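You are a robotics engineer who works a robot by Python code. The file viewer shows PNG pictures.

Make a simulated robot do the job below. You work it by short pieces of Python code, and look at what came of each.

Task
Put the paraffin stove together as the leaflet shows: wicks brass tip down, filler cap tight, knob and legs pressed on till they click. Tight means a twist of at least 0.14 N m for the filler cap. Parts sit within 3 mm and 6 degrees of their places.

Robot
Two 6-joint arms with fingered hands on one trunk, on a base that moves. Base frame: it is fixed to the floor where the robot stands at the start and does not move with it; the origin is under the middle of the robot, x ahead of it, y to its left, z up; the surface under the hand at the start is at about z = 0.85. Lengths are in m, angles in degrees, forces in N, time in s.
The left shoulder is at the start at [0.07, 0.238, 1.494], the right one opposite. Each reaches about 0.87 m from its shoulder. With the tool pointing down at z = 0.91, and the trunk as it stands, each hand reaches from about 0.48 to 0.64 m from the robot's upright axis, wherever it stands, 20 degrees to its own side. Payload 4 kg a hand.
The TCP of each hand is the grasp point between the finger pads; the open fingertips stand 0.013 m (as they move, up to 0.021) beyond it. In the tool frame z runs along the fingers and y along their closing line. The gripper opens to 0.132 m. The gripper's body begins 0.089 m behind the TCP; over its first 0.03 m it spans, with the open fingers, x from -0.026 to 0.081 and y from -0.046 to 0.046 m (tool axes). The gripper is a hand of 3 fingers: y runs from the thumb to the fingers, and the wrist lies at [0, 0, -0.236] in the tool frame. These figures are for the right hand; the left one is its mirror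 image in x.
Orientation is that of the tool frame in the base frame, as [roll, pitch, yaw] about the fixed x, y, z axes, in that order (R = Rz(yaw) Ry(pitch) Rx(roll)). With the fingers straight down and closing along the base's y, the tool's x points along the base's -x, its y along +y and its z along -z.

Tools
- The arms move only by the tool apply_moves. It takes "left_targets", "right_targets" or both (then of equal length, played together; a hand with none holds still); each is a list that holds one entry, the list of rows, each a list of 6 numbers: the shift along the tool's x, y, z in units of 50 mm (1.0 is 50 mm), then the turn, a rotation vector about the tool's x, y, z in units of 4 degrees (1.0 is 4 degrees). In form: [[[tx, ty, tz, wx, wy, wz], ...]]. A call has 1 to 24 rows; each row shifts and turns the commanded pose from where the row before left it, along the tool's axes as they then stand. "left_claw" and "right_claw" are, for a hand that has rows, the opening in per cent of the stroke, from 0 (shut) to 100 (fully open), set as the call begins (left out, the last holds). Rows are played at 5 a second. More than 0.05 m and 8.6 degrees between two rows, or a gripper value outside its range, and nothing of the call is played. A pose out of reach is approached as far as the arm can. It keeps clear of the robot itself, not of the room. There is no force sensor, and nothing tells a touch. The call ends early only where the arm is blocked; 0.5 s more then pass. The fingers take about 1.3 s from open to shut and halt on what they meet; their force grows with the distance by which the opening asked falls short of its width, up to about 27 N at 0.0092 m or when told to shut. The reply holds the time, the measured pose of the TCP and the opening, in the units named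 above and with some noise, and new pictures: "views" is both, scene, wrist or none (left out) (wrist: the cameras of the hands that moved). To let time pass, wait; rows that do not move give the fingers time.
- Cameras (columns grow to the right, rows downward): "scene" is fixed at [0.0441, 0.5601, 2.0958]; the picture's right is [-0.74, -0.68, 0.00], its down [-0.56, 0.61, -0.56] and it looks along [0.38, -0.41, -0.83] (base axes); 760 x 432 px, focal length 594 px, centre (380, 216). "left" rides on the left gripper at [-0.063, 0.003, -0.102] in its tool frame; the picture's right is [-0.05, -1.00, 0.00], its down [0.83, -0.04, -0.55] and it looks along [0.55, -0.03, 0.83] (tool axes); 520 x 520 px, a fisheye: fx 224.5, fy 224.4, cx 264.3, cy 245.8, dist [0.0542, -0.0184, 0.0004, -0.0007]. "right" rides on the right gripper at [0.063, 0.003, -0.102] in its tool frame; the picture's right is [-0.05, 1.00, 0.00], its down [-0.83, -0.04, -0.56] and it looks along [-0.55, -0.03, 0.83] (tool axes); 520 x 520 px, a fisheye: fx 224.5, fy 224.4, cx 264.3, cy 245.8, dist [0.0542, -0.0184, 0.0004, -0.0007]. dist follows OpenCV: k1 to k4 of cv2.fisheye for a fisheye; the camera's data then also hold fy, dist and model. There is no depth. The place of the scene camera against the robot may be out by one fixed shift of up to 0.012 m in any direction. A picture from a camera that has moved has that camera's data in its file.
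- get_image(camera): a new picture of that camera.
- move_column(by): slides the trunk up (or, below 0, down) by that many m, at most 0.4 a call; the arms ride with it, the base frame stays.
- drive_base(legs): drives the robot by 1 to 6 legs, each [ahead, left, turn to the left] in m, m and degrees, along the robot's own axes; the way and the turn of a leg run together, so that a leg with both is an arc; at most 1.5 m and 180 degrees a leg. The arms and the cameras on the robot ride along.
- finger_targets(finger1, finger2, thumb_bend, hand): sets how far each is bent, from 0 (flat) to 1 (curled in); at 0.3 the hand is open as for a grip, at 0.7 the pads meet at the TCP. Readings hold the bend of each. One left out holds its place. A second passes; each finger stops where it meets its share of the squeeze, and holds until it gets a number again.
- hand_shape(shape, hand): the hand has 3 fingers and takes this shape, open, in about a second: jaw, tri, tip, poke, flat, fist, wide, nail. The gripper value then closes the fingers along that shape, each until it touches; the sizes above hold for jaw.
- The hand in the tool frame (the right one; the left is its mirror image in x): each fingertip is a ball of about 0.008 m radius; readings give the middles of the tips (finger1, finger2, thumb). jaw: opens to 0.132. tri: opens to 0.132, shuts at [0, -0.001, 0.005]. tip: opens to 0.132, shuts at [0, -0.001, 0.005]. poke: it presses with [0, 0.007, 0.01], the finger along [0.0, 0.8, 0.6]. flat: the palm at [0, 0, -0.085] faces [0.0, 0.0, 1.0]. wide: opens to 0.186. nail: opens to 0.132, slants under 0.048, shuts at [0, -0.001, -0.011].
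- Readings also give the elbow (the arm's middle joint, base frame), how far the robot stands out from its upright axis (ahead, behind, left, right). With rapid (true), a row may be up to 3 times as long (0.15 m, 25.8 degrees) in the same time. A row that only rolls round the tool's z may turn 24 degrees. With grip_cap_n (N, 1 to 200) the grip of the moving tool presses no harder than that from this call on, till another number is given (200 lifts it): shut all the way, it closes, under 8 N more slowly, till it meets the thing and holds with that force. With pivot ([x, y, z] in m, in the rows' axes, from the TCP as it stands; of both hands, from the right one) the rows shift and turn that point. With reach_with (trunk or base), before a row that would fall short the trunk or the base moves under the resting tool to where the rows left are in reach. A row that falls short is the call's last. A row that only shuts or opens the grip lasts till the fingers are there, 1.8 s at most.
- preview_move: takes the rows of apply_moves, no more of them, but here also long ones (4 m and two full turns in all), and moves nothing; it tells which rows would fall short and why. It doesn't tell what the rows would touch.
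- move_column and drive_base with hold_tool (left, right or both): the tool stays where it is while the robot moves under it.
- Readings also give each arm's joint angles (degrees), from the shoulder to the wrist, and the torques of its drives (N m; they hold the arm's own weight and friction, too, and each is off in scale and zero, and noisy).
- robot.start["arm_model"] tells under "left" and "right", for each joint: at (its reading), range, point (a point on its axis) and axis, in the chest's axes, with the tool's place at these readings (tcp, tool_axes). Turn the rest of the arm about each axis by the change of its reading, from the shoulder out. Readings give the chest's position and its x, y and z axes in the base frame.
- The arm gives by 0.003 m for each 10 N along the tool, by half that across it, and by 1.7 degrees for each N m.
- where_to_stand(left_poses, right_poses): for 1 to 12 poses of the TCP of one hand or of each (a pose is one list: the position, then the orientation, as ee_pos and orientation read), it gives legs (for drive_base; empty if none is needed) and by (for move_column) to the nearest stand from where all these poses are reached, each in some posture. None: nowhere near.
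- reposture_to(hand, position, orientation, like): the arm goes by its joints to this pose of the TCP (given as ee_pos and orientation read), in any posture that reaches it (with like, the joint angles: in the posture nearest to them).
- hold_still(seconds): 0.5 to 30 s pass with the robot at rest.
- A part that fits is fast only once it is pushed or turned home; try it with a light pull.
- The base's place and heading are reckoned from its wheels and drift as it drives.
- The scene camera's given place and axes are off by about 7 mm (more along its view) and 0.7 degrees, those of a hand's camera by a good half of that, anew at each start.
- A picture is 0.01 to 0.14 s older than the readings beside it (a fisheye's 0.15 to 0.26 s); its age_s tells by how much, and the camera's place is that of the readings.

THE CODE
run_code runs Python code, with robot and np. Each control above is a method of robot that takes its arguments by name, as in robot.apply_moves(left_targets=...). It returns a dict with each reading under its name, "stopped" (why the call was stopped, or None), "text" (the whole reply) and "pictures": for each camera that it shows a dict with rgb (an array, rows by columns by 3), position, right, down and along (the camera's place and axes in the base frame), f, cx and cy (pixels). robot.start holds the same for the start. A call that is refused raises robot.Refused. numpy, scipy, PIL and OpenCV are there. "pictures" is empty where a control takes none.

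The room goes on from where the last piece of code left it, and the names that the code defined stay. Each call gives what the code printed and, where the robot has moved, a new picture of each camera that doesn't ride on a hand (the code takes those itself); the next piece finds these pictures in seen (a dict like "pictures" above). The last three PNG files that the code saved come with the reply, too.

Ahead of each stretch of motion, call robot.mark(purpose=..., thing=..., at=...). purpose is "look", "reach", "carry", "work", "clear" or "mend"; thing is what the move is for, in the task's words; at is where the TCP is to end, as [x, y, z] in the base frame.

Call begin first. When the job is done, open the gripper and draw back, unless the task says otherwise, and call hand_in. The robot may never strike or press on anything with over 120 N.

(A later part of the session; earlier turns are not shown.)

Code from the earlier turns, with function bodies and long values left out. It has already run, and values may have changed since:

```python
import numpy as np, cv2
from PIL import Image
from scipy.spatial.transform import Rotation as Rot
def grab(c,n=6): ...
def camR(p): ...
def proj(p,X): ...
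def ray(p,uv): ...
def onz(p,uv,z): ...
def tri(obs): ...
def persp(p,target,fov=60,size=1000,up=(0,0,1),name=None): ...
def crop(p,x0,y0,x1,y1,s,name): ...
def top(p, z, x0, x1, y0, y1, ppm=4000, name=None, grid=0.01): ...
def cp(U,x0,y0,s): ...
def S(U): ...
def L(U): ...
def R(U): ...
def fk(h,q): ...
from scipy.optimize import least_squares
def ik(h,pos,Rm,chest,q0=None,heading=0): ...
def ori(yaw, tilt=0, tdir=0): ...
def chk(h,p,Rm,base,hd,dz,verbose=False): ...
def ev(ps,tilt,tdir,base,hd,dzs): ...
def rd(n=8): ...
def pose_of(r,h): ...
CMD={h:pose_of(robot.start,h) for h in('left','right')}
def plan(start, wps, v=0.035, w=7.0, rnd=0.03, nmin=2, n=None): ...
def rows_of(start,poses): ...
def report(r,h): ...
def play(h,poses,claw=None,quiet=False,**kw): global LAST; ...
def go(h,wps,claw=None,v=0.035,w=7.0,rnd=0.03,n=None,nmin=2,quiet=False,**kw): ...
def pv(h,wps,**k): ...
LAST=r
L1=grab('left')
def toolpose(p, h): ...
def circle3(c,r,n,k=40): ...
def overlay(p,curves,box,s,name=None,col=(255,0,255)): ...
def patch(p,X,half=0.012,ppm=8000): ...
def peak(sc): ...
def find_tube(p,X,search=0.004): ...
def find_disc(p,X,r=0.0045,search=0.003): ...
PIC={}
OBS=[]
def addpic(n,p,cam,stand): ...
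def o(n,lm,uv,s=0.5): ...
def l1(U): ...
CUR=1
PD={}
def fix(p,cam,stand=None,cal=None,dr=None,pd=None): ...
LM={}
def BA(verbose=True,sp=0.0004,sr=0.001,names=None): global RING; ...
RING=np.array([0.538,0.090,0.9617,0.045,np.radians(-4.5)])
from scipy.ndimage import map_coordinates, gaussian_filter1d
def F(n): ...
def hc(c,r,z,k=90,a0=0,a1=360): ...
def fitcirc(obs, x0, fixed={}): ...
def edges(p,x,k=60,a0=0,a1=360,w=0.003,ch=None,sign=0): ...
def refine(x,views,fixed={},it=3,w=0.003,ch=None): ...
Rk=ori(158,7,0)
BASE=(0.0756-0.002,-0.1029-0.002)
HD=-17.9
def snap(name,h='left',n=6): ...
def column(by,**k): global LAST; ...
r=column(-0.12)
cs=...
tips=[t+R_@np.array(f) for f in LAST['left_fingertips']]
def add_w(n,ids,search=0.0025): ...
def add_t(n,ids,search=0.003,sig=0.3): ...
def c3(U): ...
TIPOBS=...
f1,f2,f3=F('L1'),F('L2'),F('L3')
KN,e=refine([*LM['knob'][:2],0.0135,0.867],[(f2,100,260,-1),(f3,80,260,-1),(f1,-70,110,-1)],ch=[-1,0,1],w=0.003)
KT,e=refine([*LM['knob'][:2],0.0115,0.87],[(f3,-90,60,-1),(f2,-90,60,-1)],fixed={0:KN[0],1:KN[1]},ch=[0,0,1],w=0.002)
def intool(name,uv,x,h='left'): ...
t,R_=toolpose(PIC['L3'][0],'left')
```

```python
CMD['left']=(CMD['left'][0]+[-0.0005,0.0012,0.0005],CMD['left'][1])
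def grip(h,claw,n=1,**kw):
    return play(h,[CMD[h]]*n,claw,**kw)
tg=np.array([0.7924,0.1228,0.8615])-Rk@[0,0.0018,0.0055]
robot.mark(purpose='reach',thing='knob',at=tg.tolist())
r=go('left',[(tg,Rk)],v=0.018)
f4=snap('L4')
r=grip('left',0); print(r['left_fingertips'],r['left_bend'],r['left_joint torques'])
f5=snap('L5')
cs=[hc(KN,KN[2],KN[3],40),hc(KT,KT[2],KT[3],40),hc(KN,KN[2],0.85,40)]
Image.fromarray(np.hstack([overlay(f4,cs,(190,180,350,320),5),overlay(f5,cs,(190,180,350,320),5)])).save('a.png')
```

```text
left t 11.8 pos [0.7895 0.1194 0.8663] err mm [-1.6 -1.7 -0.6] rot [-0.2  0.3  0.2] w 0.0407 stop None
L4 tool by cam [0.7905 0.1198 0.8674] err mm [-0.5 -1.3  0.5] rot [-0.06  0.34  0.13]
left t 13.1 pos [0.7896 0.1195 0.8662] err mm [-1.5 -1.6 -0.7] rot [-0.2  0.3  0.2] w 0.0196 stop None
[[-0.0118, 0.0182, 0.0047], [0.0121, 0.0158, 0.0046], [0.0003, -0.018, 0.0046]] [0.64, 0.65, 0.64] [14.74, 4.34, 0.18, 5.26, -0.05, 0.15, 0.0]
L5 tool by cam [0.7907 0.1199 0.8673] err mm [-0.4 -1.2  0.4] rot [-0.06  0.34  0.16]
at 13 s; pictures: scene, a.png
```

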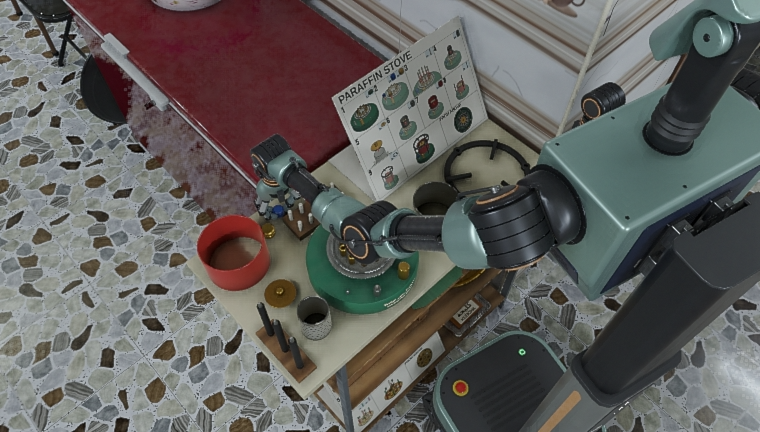

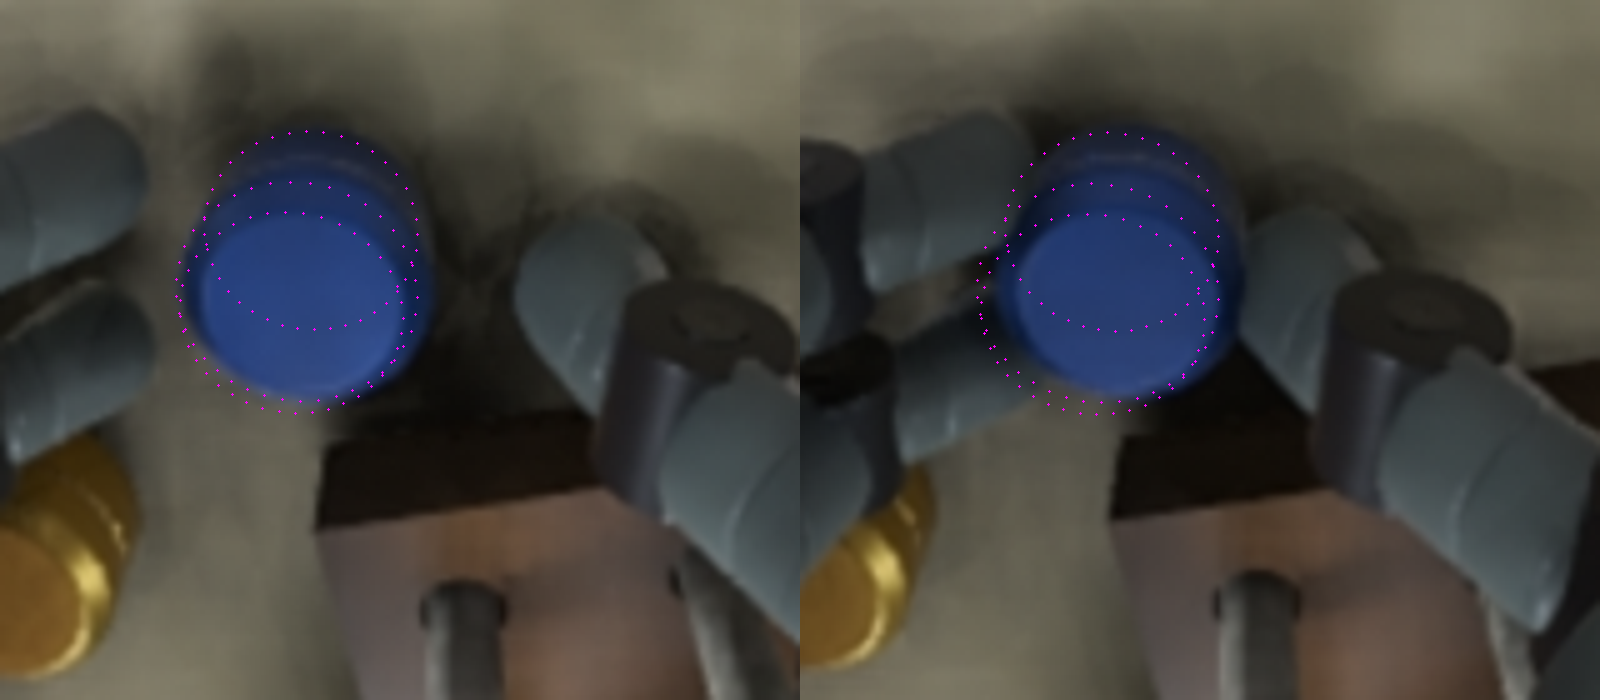

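```python
sp=LM['spindle'].copy()
off=Rk@[0,0.001,0.0055]
robot.mark(purpose='carry',thing='knob',at=[sp[0]-off[0],sp[1]-off[1],0.945])
r=column(0.12)
hov=np.array([sp[0]-off[0],sp[1]-off[1],1.012])
wp=[([0.66,0.127,1.012],Rk),(hov,Rk)]
pv('left',wp)
r=go('left',wp)
print(r['left_fingertips'],r['left_joint angles'],r['left_joint torques'],r['chest position'])
f6=snap('L6')
cs=[hc(LM['T%d'%i],0.007,RING[2],24) for i in range(10)]+[hc(sp,0.003,sp[2],12),hc(LM['neck'],0.0115,LM['neck'][2],24)]
_=overlay(f6,cs,(130,40,420,330),5,'a.png')
```

```text
chest 1.3743 -> 1.4937 [-0.94, 0.0]
left t 15.2 pos [0.79   0.1197 0.9876] err mm [-1.1 -1.4  0.7] rot [-0.2  0.3  0.2] w 0.0188 stop None
every row is in reach
left fingertips at the last pose, as now bent (base frame): [[0.459, 0.145, 1.009], [0.436, 0.153, 1.008], [0.435, 0.119, 1.009]]
left t 18.3 pos [0.4412 0.1332 1.0121] err mm [-0.8 -2.2  0.1] rot [-0.   0.   0.2] w 0.0188 stop None
[[-0.0115, 0.0164, 0.0052], [0.0126, 0.0147, 0.0036], [-0.0003, -0.0161, 0.0038]] [-35.6, 42.8, 0.0, 131.5, 28.6, -82.7, 113.3] [1.23, 6.01, 0.23, 4.38, -0.05, -0.05, 0.0] [0.078, -0.1031, 1.4916]
L6 tool by cam [0.4416 0.1339 1.0123] err mm [-0.4 -1.6  0.3] rot [-0.06  0.03  0.11]
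at 18 s; pictures: scene, a.png
```

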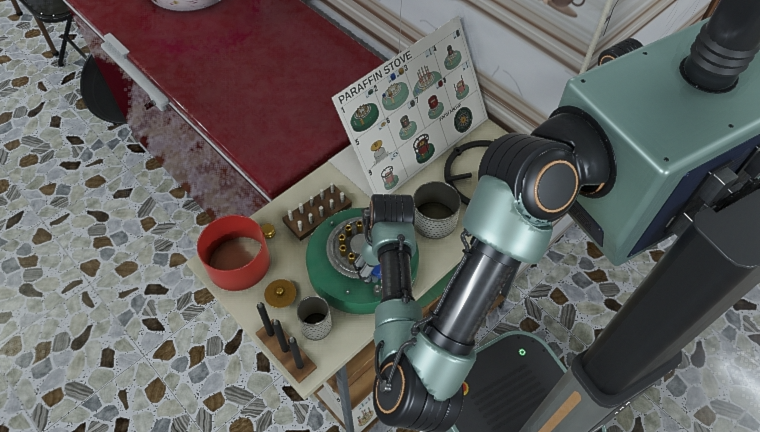

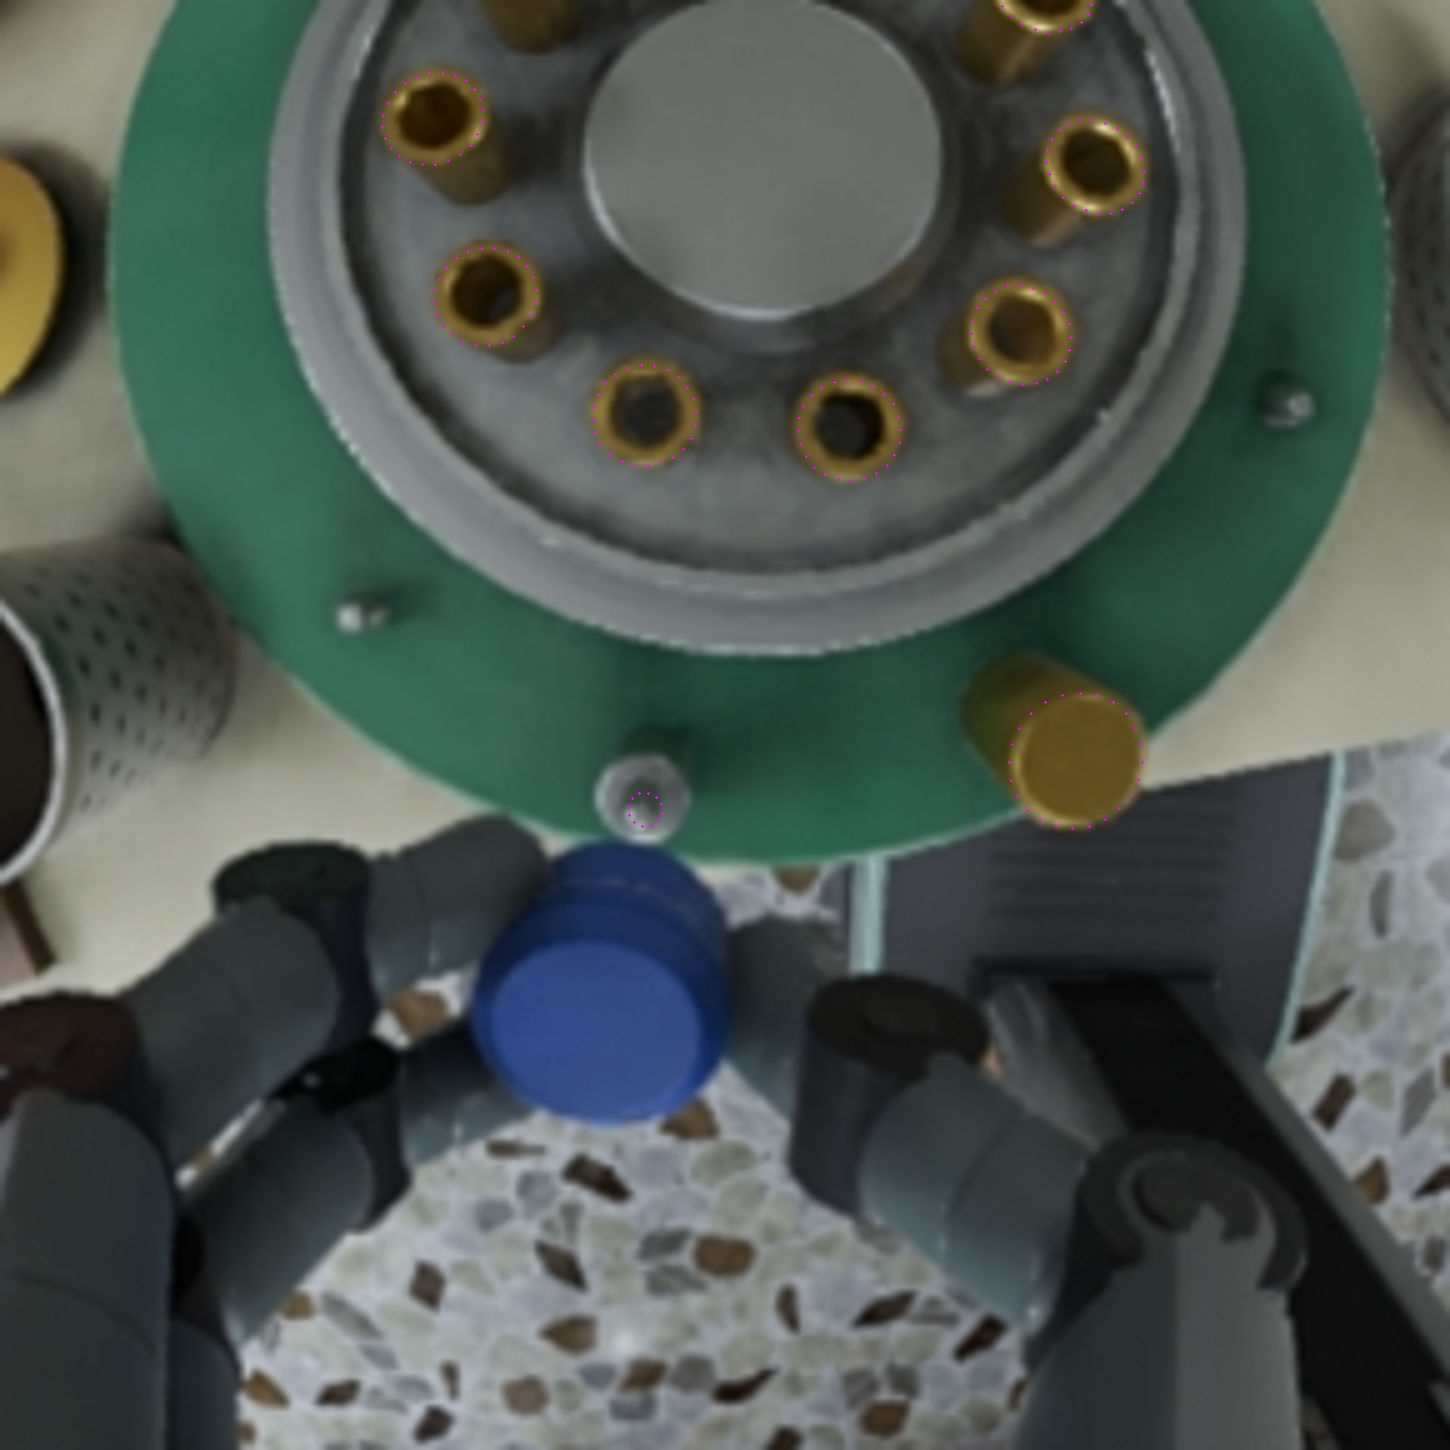

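```python
def bright(p,g=0.7):
    q=dict(p); q['rgb']=(255*(p['rgb']/255.)**g).astype(np.uint8); return q
Image.fromarray(np.hstack([overlay(bright(f4),[],(215,195,285,275),11),overlay(bright(f6),[],(215,195,285,275),11)])).save('a.png')
Image.fromarray(np.hstack([overlay(f6,[],(240,175,280,215),16),overlay(F('L0'),[],(390,175,430,215),16)])).save('b.png')
Image.fromarray(np.hstack([overlay(F('L1'),[],(232,270,272,310),16),overlay(F('L2'),[],(297,355,337,395),16)])).save('c.png')
```

```text
at 18 s; pictures: a.png, b.png, c.png
```

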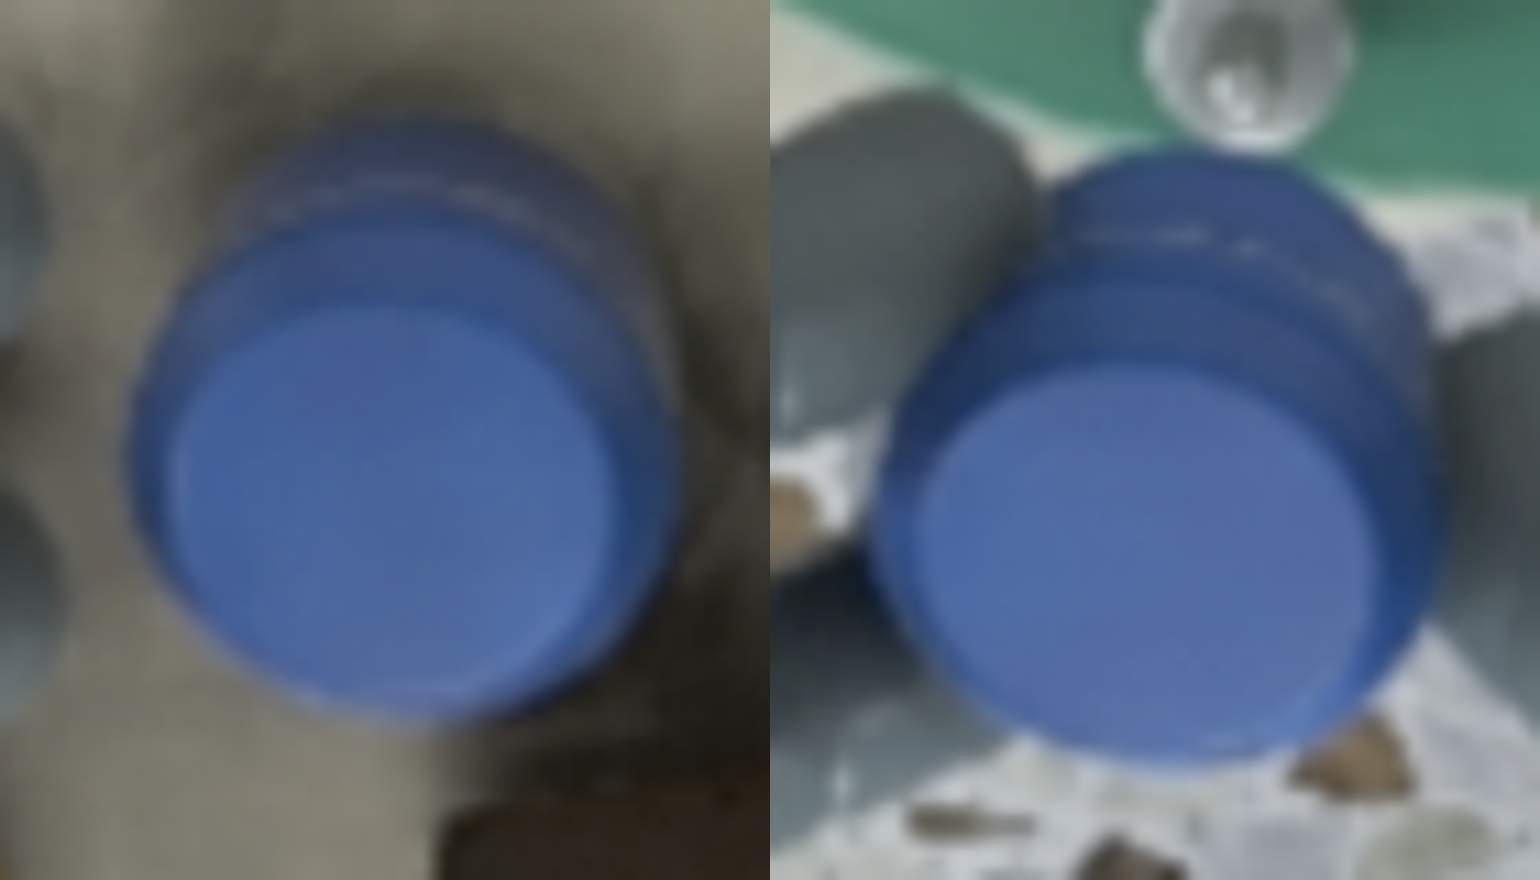

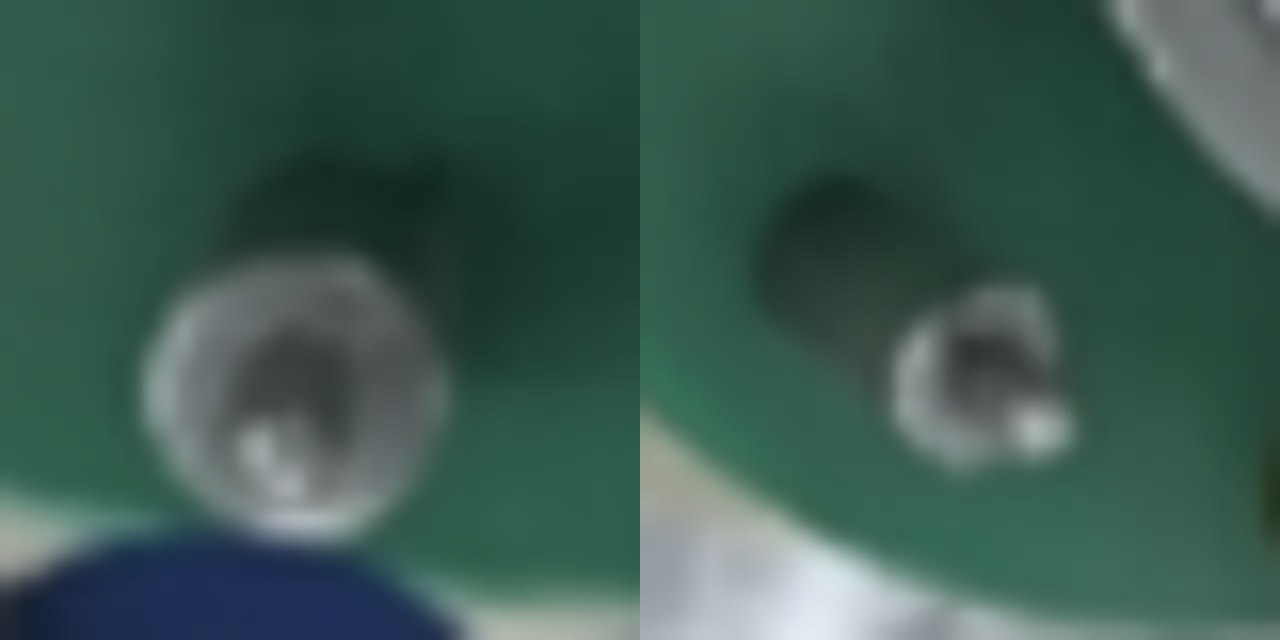

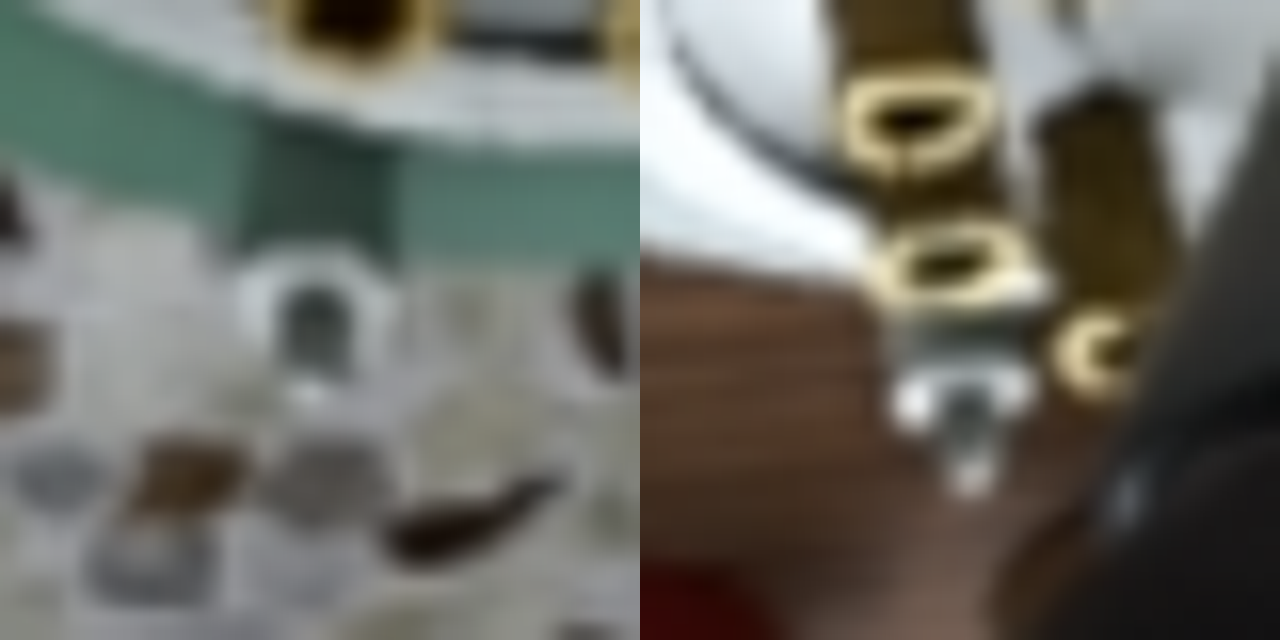

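```python
def c6(U): return cp(U,130,40,5)
add_t('L6',[2,3,4,5,6,7,8],sig=0.2)
o('L6','post',cp((296,396),240,175,16),0.2);o('L0','post',cp((976-640,376),390,175,16),0.4);o('L1','post',cp((318,305),232,270,16),0.4);o('L2','post',cp((963-640,400),297,355,16),0.5)
OBS=[x for x in OBS if x[1]!='spindle']
o('L6','spindle',cp((280,470),240,175,16),0.7);o('L0','spindle',cp((1042-640,432),390,175,16),0.5);o('L1','spindle',cp((312,400),232,270,16),0.5);o('L2','spindle',cp((970-640,478),297,355,16),0.5)
o('L6','neck',c6((1078,760)),0.25);o('L6','studB',c6((356,616)),0.7);o('L6','studC',c6((1293,408)),0.7)
BA(sp=0.0008,sr=0.0015)
print({k:LM[k] for k in('post','spindle','neck','studA','studB','studC')})
def axis_frame(a,b):
    return Rot.from_rotvec([a,b,0]).as_matrix()
def circ_res(p,uv,c,Rm,r,h):
    # distance (mm) of the rays from a circle of radius r at height h over c, in the plane of the circle
    n=Rm[:,2]; cc=c+n*h; d=ray(p,np.atleast_2d(uv)); t=((cc-p['position'])@n)/(d@n); X=p['position']+d*t[:,None]
    return (np.linalg.norm(X-cc,axis=1)-r)*1000
k4=lambda U:cp(U,215,195,11); k6=lambda U:cp(np.array(U)-[770,0],215,195,11)
A4=[k4([(390,302),(250,345),(168,480),(190,600),(612,510),(560,370),(570,640)]),k4([(128,460),(682,470),(160,590),(640,610),(400,215),(250,260),(560,270)]),k4([(420,115),(300,150),(550,155)])]
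A6=[k6([(1130,362),(990,405),(915,540),(950,660),(1378,580),(1310,430),(1330,700)]),k6([(870,520),(1448,520),(900,640),(1410,660),(1150,282),(1000,325),(1320,340)]),k6([(1210,150),(1100,175),(1340,205),(1420,310)])]
f4=F('L4');f6=F('L6')
def f(x):
    c=np.array([x[0],x[1],0.85]); I=np.eye(3)
    return np.r_[circ_res(f4,A4[0],c,I,x[2],x[3]),circ_res(f4,A4[1],c,I,x[4],x[5]),circ_res(f4,A4[2],c,I,x[4],0)]
s=least_squares(f,[0.792,0.122,0.012,0.023,0.0137,0.016],x_scale=0.001); KP=s.x; print(KP,np.round(s.fun,2))
def f(x):
    c=x[:3]; Rm=axis_frame(x[3],x[4])
    return np.r_[circ_res(f6,A6[0],c,Rm,KP[2],KP[3]),circ_res(f6,A6[1],c,Rm,KP[4],KP[5]),circ_res(f6,A6[2],c,Rm,KP[4],0)]
s=least_squares(f,[0.443,0.136,0.995,0,0],x_scale=[.001]*3+[.03]*2); print(s.x[:3],np.degrees(s.x[3:]),np.round(s.fun,2))
def truetool(name):
    p,h,st=PIC[name]; return toolpose(fix(p,h,st,np.zeros(6),pd=PD.get(name)),h)
t6,R6=truetool('L6'); kb=R6.T@(s.x[:3]-t6); ka=R6.T@axis_frame(*s.x[3:])[:,2]; print('knob bottom in tool',kb,'axis',ka,'tool',t6,CMD['left'][0])
```

```text
left [ 5.2 -1.1 -3.5] [ 0.07 -0.08 -0.13] sd [0.5 0.5 1. ] [0.12 0.14 0.12]
right [ 0.3 -3.9  3.1] [-0.18  0.08 -0.16] sd [1.7 1.8 1.5] [0.2 0.2 0.2]
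scene [-5.   4.2 15.9] [-0.13  0.15 -0.01] sd [5.3 5.5 4.8] [0.24 0.23 0.22]
drift {0: array([-0.0015, -0.    ,  0.0023])} ring [ 0.5376  0.0852  0.9628  0.0449 -0.0682] sd [0.76 0.64 1.18 0.13 2.58] tip r 0.0083
{'S0': 0.17, 'L0': 0.18, 'R0': 0.24, 'L1': 0.13, 'L2': 0.15, 'L3': 0.09, 'L6': 0.14, 'tips': 0.47}
{'L0': [-0.0, -0.0, -0.4], 'R0': [-0.1, 0.0, -0.3], 'L1': [0.1, 0.4, 0.1], 'L2': [-0.1, -0.4, 0.7], 'L3': [0.2, -0.2, -0.5], 'L4': [-0.0, 0.0, -0.0], 'L5': [0.0, -0.0, -0.0], 'L6': [-0.2, 0.2, 0.5]}
{'post': array([0.4435, 0.1373, 0.9316]), 'spindle': array([0.4428, 0.1376, 0.9427]), 'neck': array([0.4321, 0.0644, 0.9451]), 'studA': array([0.6421, 0.0778, 0.9151]), 'studB': array([0.4913, 0.1792, 0.9154]), 'studC': array([ 0.4789, -0.0013,  0.9154])}
[0.7917 0.122  0.0112 0.0203 0.0141 0.0165] [ 0.07 -0.06 -0.02  0.27 -0.38  0.23 -0.11 -0.23  0.18  0.11  0.04  0.2  -0.28  0.03  0.2  -0.12 -0.13]
[0.4422 0.1366 1.    ] [-1.0258 -2.003 ] [ 0.3   0.33  0.03 -0.28 -0.11  0.17 -0.28  0.07  0.35  0.37  0.07 -0.23 -0.59 -0.36  0.49 -0.39  0.18 -0.17]
knob bottom in tool [0.0017 0.002  0.0129] axis [-0.0739  0.0483 -0.9961] tool [0.4414 0.1341 1.0128] [0.442  0.1354 1.012 ]
at 18 s; pictures: none, as the robot has not moved
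```

```python
kb=np.array([0.0010,0.002,0.0130])
Rk2=Rot.from_rotvec(np.radians([1.0,2.5,0])).as_matrix()@Rk
SP=np.array([0.4433,0.1374])
bias=t6-CMD['left'][0]
tg=np.r_[SP,0.947]-Rk2@kb-bias*[1,1,0]
r=go('left',[(tg,Rk2)],v=0.02)
print(r['left_joint torques'])
def loc(name,tubes,h='left',sig=0.25,extra=[],rot=0.002,pos=0.0015):
    # place one picture against the known landmarks
    p0=fix(*PIC[name]); PD.pop(name,None); ob=[(LM['T%d'%i],find_tube(p0,LM['T%d'%i],0.0035)[0]) for i in tubes]
    for i,(X,u) in zip(tubes,ob): OBS.append((name,'T%d'%i,u,sig))
    ob+=extra; X=np.array([a for a,b in ob]);U=np.array([b for a,b in ob])
    def f(x): return np.r_[((proj(fix(*PIC[name],pd=x),X)-U)/sig).ravel(),x[:3]/pos,x[3:]/rot]
    s=least_squares(f,np.zeros(6),loss='soft_l1',f_scale=1.5,x_scale=0.001); PD[name]=s.x
    print(name,'pose fix mm',np.round(s.x[:3]*1000,1),'deg',np.round(np.degrees(s.x[3:]),2),'res px',np.round(np.linalg.norm(s.fun[:-6].reshape(-1,2),axis=1)*sig,2))
    return F(name)
snap('L7'); f7=loc('L7',[3,4,5,6,7])
t,R_=truetool('L7'); print('knob bottom',t+R_@kb,'want',SP, 'torq',r['left_joint torques'])
c=t+R_@kb; ax=R_@ka
cs=[hc(LM['T%d'%i],0.007,RING[2],24) for i in range(10)]+[hc(SP,0.008,0.9316,24),hc(SP,0.008,0.905,24),circle3(c+ax*KP[3],KP[2],ax),circle3(c+ax*KP[5],KP[4],ax),circle3(c,KP[4],ax)]
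_=overlay(bright(f7),cs,(130,40,420,330),5,'a.png')
```

```text
left t 19.4 pos [0.4403 0.1334 0.9615] err mm [-2.8 -2.8  1.6] rot [-0.1 -0.1  0.1] w 0.0188 stop None
[1.12, 4.38, 0.24, 5.48, -0.2, -0.1, -0.02]
L7 tool by cam [0.4414 0.1337 0.9611] err mm [-1.7 -2.5  1.1] rot [-0.09  0.1   0.04]
L7 pose fix mm [ 1. -0.  3.] deg [-0.   -0.01 -0.08] res px [0.17 0.23 0.2  0.25 0.16]
knob bottom [0.4433 0.1362 0.9511] want [0.4433 0.1374] torq [1.12, 4.38, 0.24, 5.48, -0.2, -0.1, -0.02]
at 19 s; pictures: scene, a.png
```

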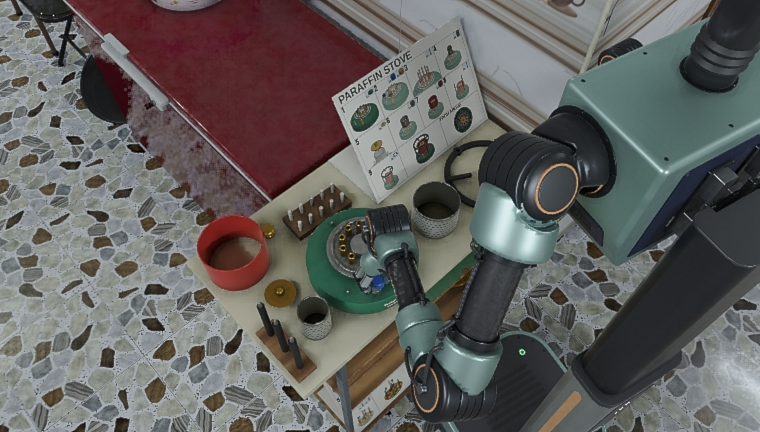

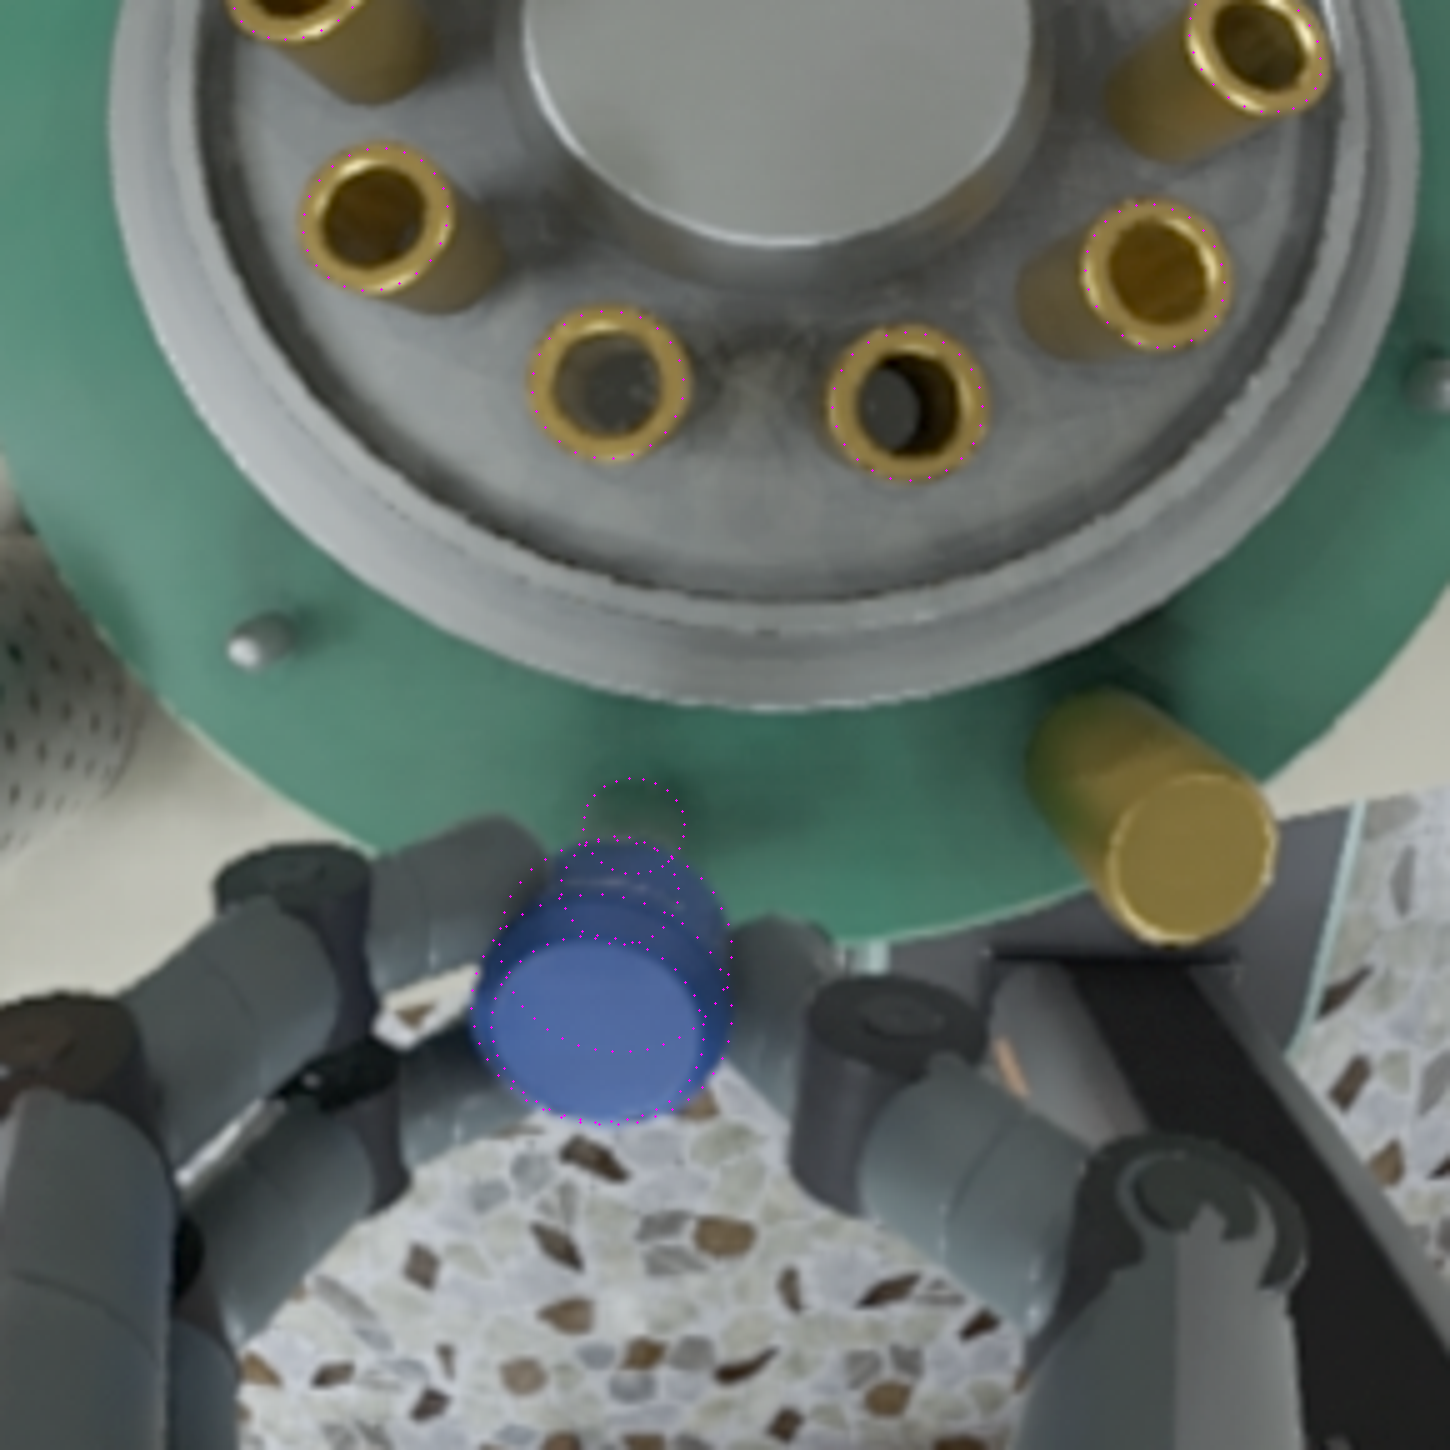

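```python
def still(s=0.5):
    global LAST
    LAST=robot.hold_still(seconds=s); return LAST
r=still(); report(r,'left')
OBS=[x for x in OBS if x[0]!='L7']; PIC.pop('L7')
snap('L7'); f7=loc('L7',[3,4,5,6,7],extra=[])
f5=F('L5')
Image.fromarray(np.hstack([overlay(bright(f5),[],(215,195,285,275),11),overlay(bright(f7),[],(215,195,285,275),11)])).save('a.png')
Image.fromarray(np.hstack([overlay(bright(F('L3')),[],(237,183,287,233),14),overlay(bright(F('L2')),[],(241,155,291,205),14)])).save('b.png')
```

```text
left t 19.9 pos [0.4404 0.1333 0.9619] err mm [-2.7 -2.9  2. ] rot [-0.1 -0.1  0.1] w 0.0188 stop None
L7 tool by cam [0.4415 0.1336 0.9614] err mm [-1.6 -2.7  1.5] rot [-0.09  0.04  0.02]
L7 pose fix mm [ 0.8  0.2 -0. ] deg [ 0.03 -0.   -0.07] res px [0.13 0.19 0.2  0.27 0.12]
at 20 s; pictures: scene, a.png, b.png
```

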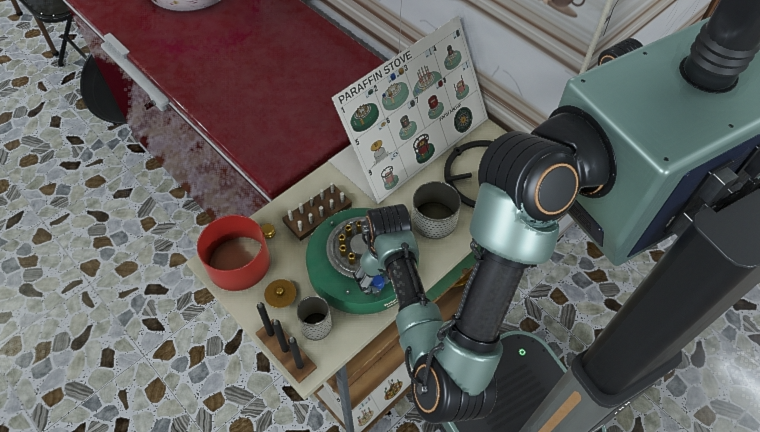

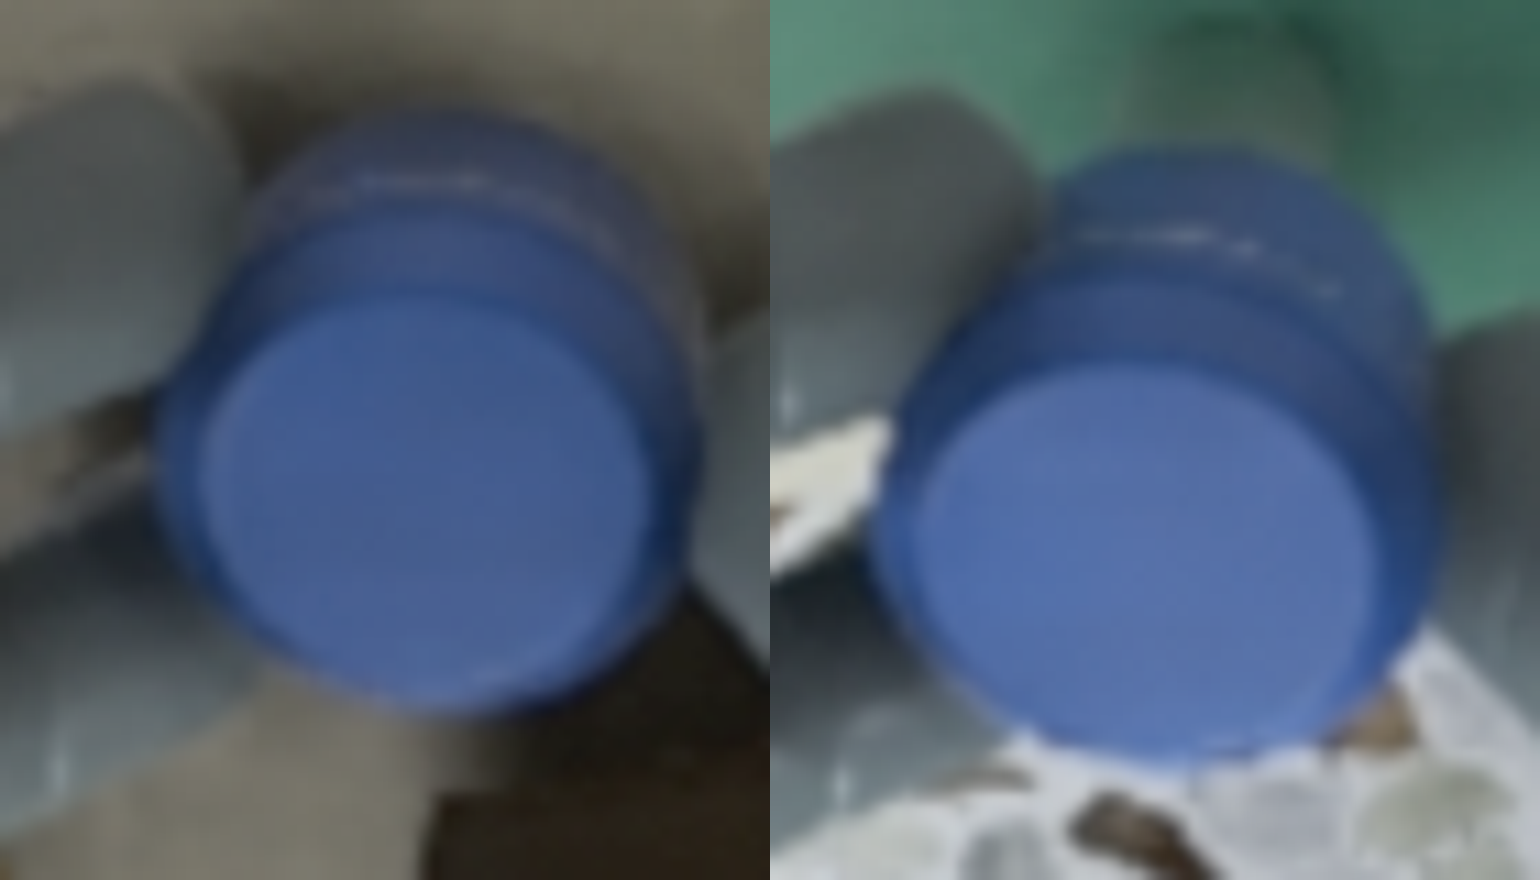

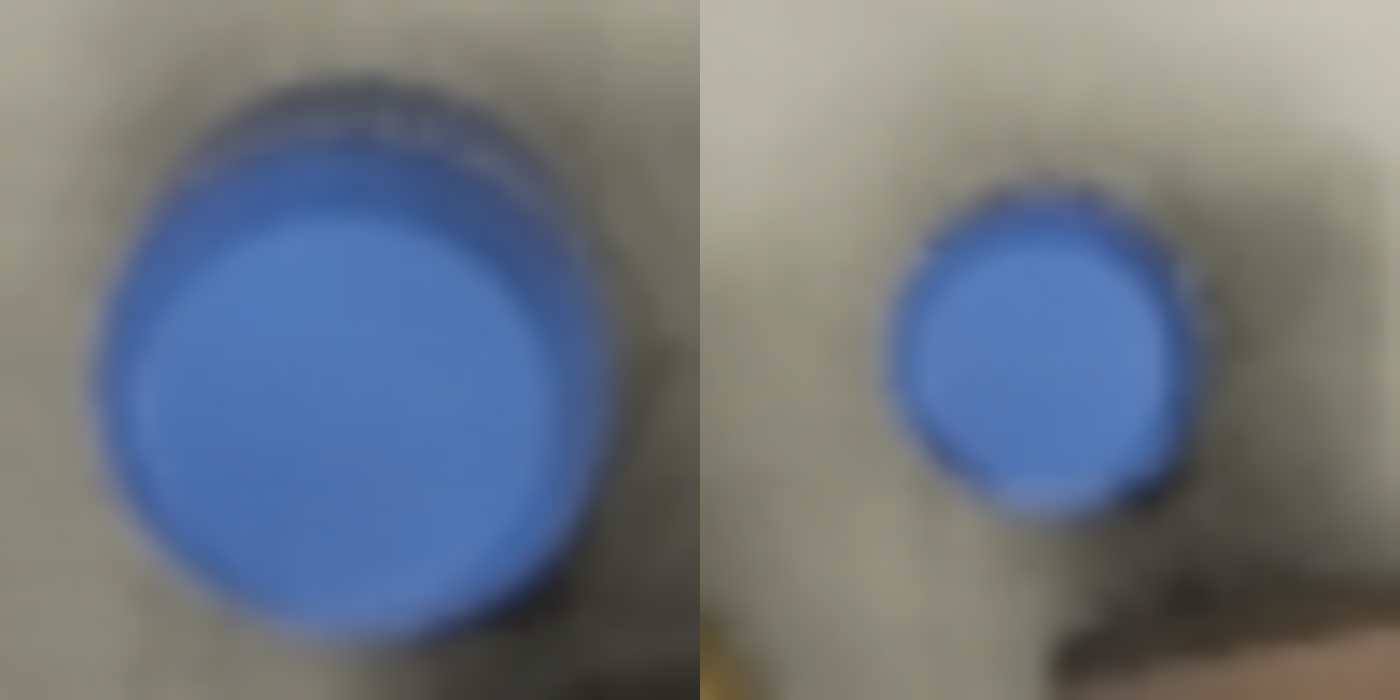

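```python
def snap_edges(p,c,Rm,r,h,angs,w=0.0012,ch=(0,0,1),sign=-1):
    img=p['rgb'].astype(np.float32)@np.array(ch,np.float32); d=np.arange(-w,w+1e-9,0.00005); out=[]
    for a in np.radians(angs):
        e=Rm@np.array([np.cos(a),np.sin(a),0]); uv=proj(p,c+Rm[:,2]*h+(r+d)[:,None]*e)
        g=np.gradient(gaussian_filter1d(map_coordinates(img,[uv[:,1],uv[:,0]],order=3,prefilter=False),3)); g=np.abs(g) if sign==0 else g*sign
        out.append(uv[np.argmax(g[2:-2])+2])
    return np.array(out)
A5=[k4([(425,292),(290,335),(202,480),(240,600),(650,500),(590,360),(600,640)]),k4([(155,460),(700,470),(190,580),(660,620),(430,208),(290,250),(600,275),(450,718)]),k4([(450,106),(330,140),(580,150),(670,250)])]
A7=[k6([(1130,362),(990,405),(915,540),(955,660),(1378,580),(1310,430),(1330,700)]),k6([(872,520),(1448,520),(900,635),(1405,665),(1150,277),(1000,325),(1320,340),(1170,770)]),k6([(1215,146),(1100,172),(1340,195),(1420,300)])]
def f(x):
    c=np.array([x[0],x[1],0.85]); I=np.eye(3); c7=x[7:10]; Rm=axis_frame(x[10],x[11])
    return np.r_[circ_res(f5,A5[0],c,I,x[2],x[3]),circ_res(f5,A5[1],c,I,x[4],x[5]),circ_res(f5,A5[2],c,I,x[6],0),
      circ_res(f7,A7[0],c7,Rm,x[2],x[3]),circ_res(f7,A7[1],c7,Rm,x[4],x[5]),circ_res(f7,A7[2],c7,Rm,x[6],0),(x[6]-x[4])*1000]
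s=least_squares(f,[0.792,0.122,0.012,0.023,0.0137,0.016,0.0135,0.443,0.136,0.948,0,0],x_scale=[.001]*10+[.03]*2); x=s.x; print(x[:7],x[7:10],np.degrees(x[10:]),np.round(s.fun,1))
print('sd',np.sqrt(np.diag(np.linalg.inv(s.jac.T@s.jac)))[7:]*0.25)
t,R_=truetool('L7'); kb=R_.T@(x[7:10]-t); ka=R_.T@axis_frame(*x[10:])[:,2]; print(kb,ka); KP=x[:7]
c=x[7:10];ax=R_@ka
_=overlay(bright(f7),[hc(SP,0.008,0.9316,24),hc(SP,0.008,0.905,24),circle3(c+ax*KP[3],KP[2],ax),circle3(c+ax*KP[5],KP[4],ax),circle3(c,KP[6],ax)],(215,190,285,275),11,'a.png')
```

```text
[0.7923 0.1201 0.011  0.021  0.0137 0.0181 0.0134] [0.4436 0.1357 0.9488] [-0.8987 -0.0998] [ 0.  -0.3 -0.1 -0.2 -0.1  0.1  0.3  0.  -0.4  0.   0.2  0.4 -0.1 -0.   0.1  0.3  0.1 -0.2 -0.3  0.   0.1  0.2 -0.1 -0.1 -0.  -0.   0.1  0.4  0.4  0.1  0.2
 -0.5 -0.2 -0.5  0.2 -0.5  0.2 -0.1 -0.3]
sd [0.0004 0.0003 0.0007 0.013  0.0141]
[0.0004 0.0017 0.0127] [-0.0585  0.0582 -0.9966]
at 20 s; pictures: a.png
```

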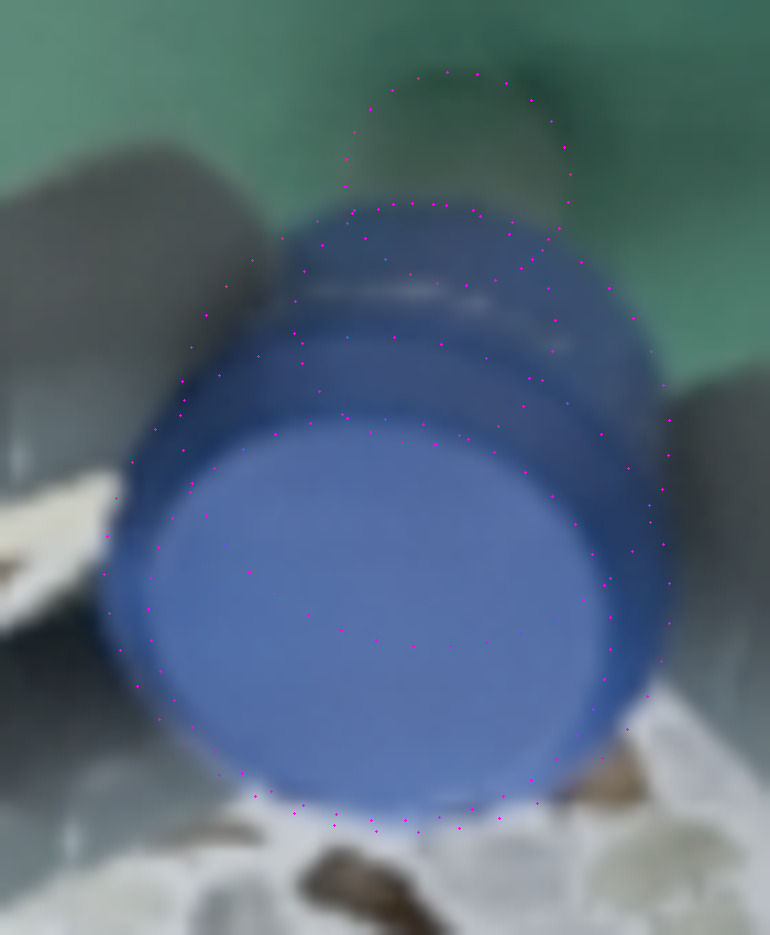

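```python
def gs(h,wps,claw=None,hold=3,v=0.035,w=7.0,rnd=0.03,n=None,nmin=2,quiet=False,**kw):
    ps=plan(CMD[h],wps,v,w,rnd,nmin,n); return play(h,ps+[ps[-1]]*hold,claw,quiet,**kw)
robot.mark(purpose='work',thing='knob',at=[0.441,0.135,0.9443])
p0=CMD['left'][0].copy()
r=gs('left',[(p0+[-0.0003,0.0017,-0.003],None),(p0+[-0.0003,0.0017,-0.020],None)],v=0.005,rnd=0.002)
print(r['left_joint torques'],r['left_fingertips'])
snap('L8'); f8=loc('L8',[3,4,5,6])
t,R_=truetool('L8'); c=t+R_@kb; ax=R_@ka; print('knob bottom if it has not slid',c)
seat=np.r_[SP,0.9316];Z=np.array([0,0,1.])
def knobc(c,ax): return [circle3(c+ax*KP[3],KP[2],ax),circle3(c+ax*KP[5],KP[4],ax),circle3(c,KP[6],ax)]
Image.fromarray(np.hstack([overlay(bright(f8),knobc(c,ax),(205,190,295,285),8),overlay(bright(f8),knobc(seat,Z),(205,190,295,285),8)])).save('a.png')
```

```text
left t 21.7 pos [0.4411 0.1362 0.9432] err mm [-1.7 -1.7  3.3] rot [-0.  -0.2  0.1] w 0.0191 stop None
[-0.39, 4.31, 0.18, 2.97, -0.22, -0.07, 0.03] [[-0.0124, 0.0153, 0.0039], [0.0126, 0.0147, 0.0036], [-0.0003, -0.0161, 0.0038]]
L8 tool by cam [0.4402 0.1349 0.9423] err mm [-2.6 -3.1  2.4] rot [ 0.07 -0.16  0.08]
L8 pose fix mm [1.8 0.4 1.7] deg [ 0.04 -0.03 -0.11] res px [0.17 0.14 0.25 0.19]
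knob bottom if it has not slid [0.4434 0.1375 0.9314]
at 22 s; pictures: scene, a.png
```

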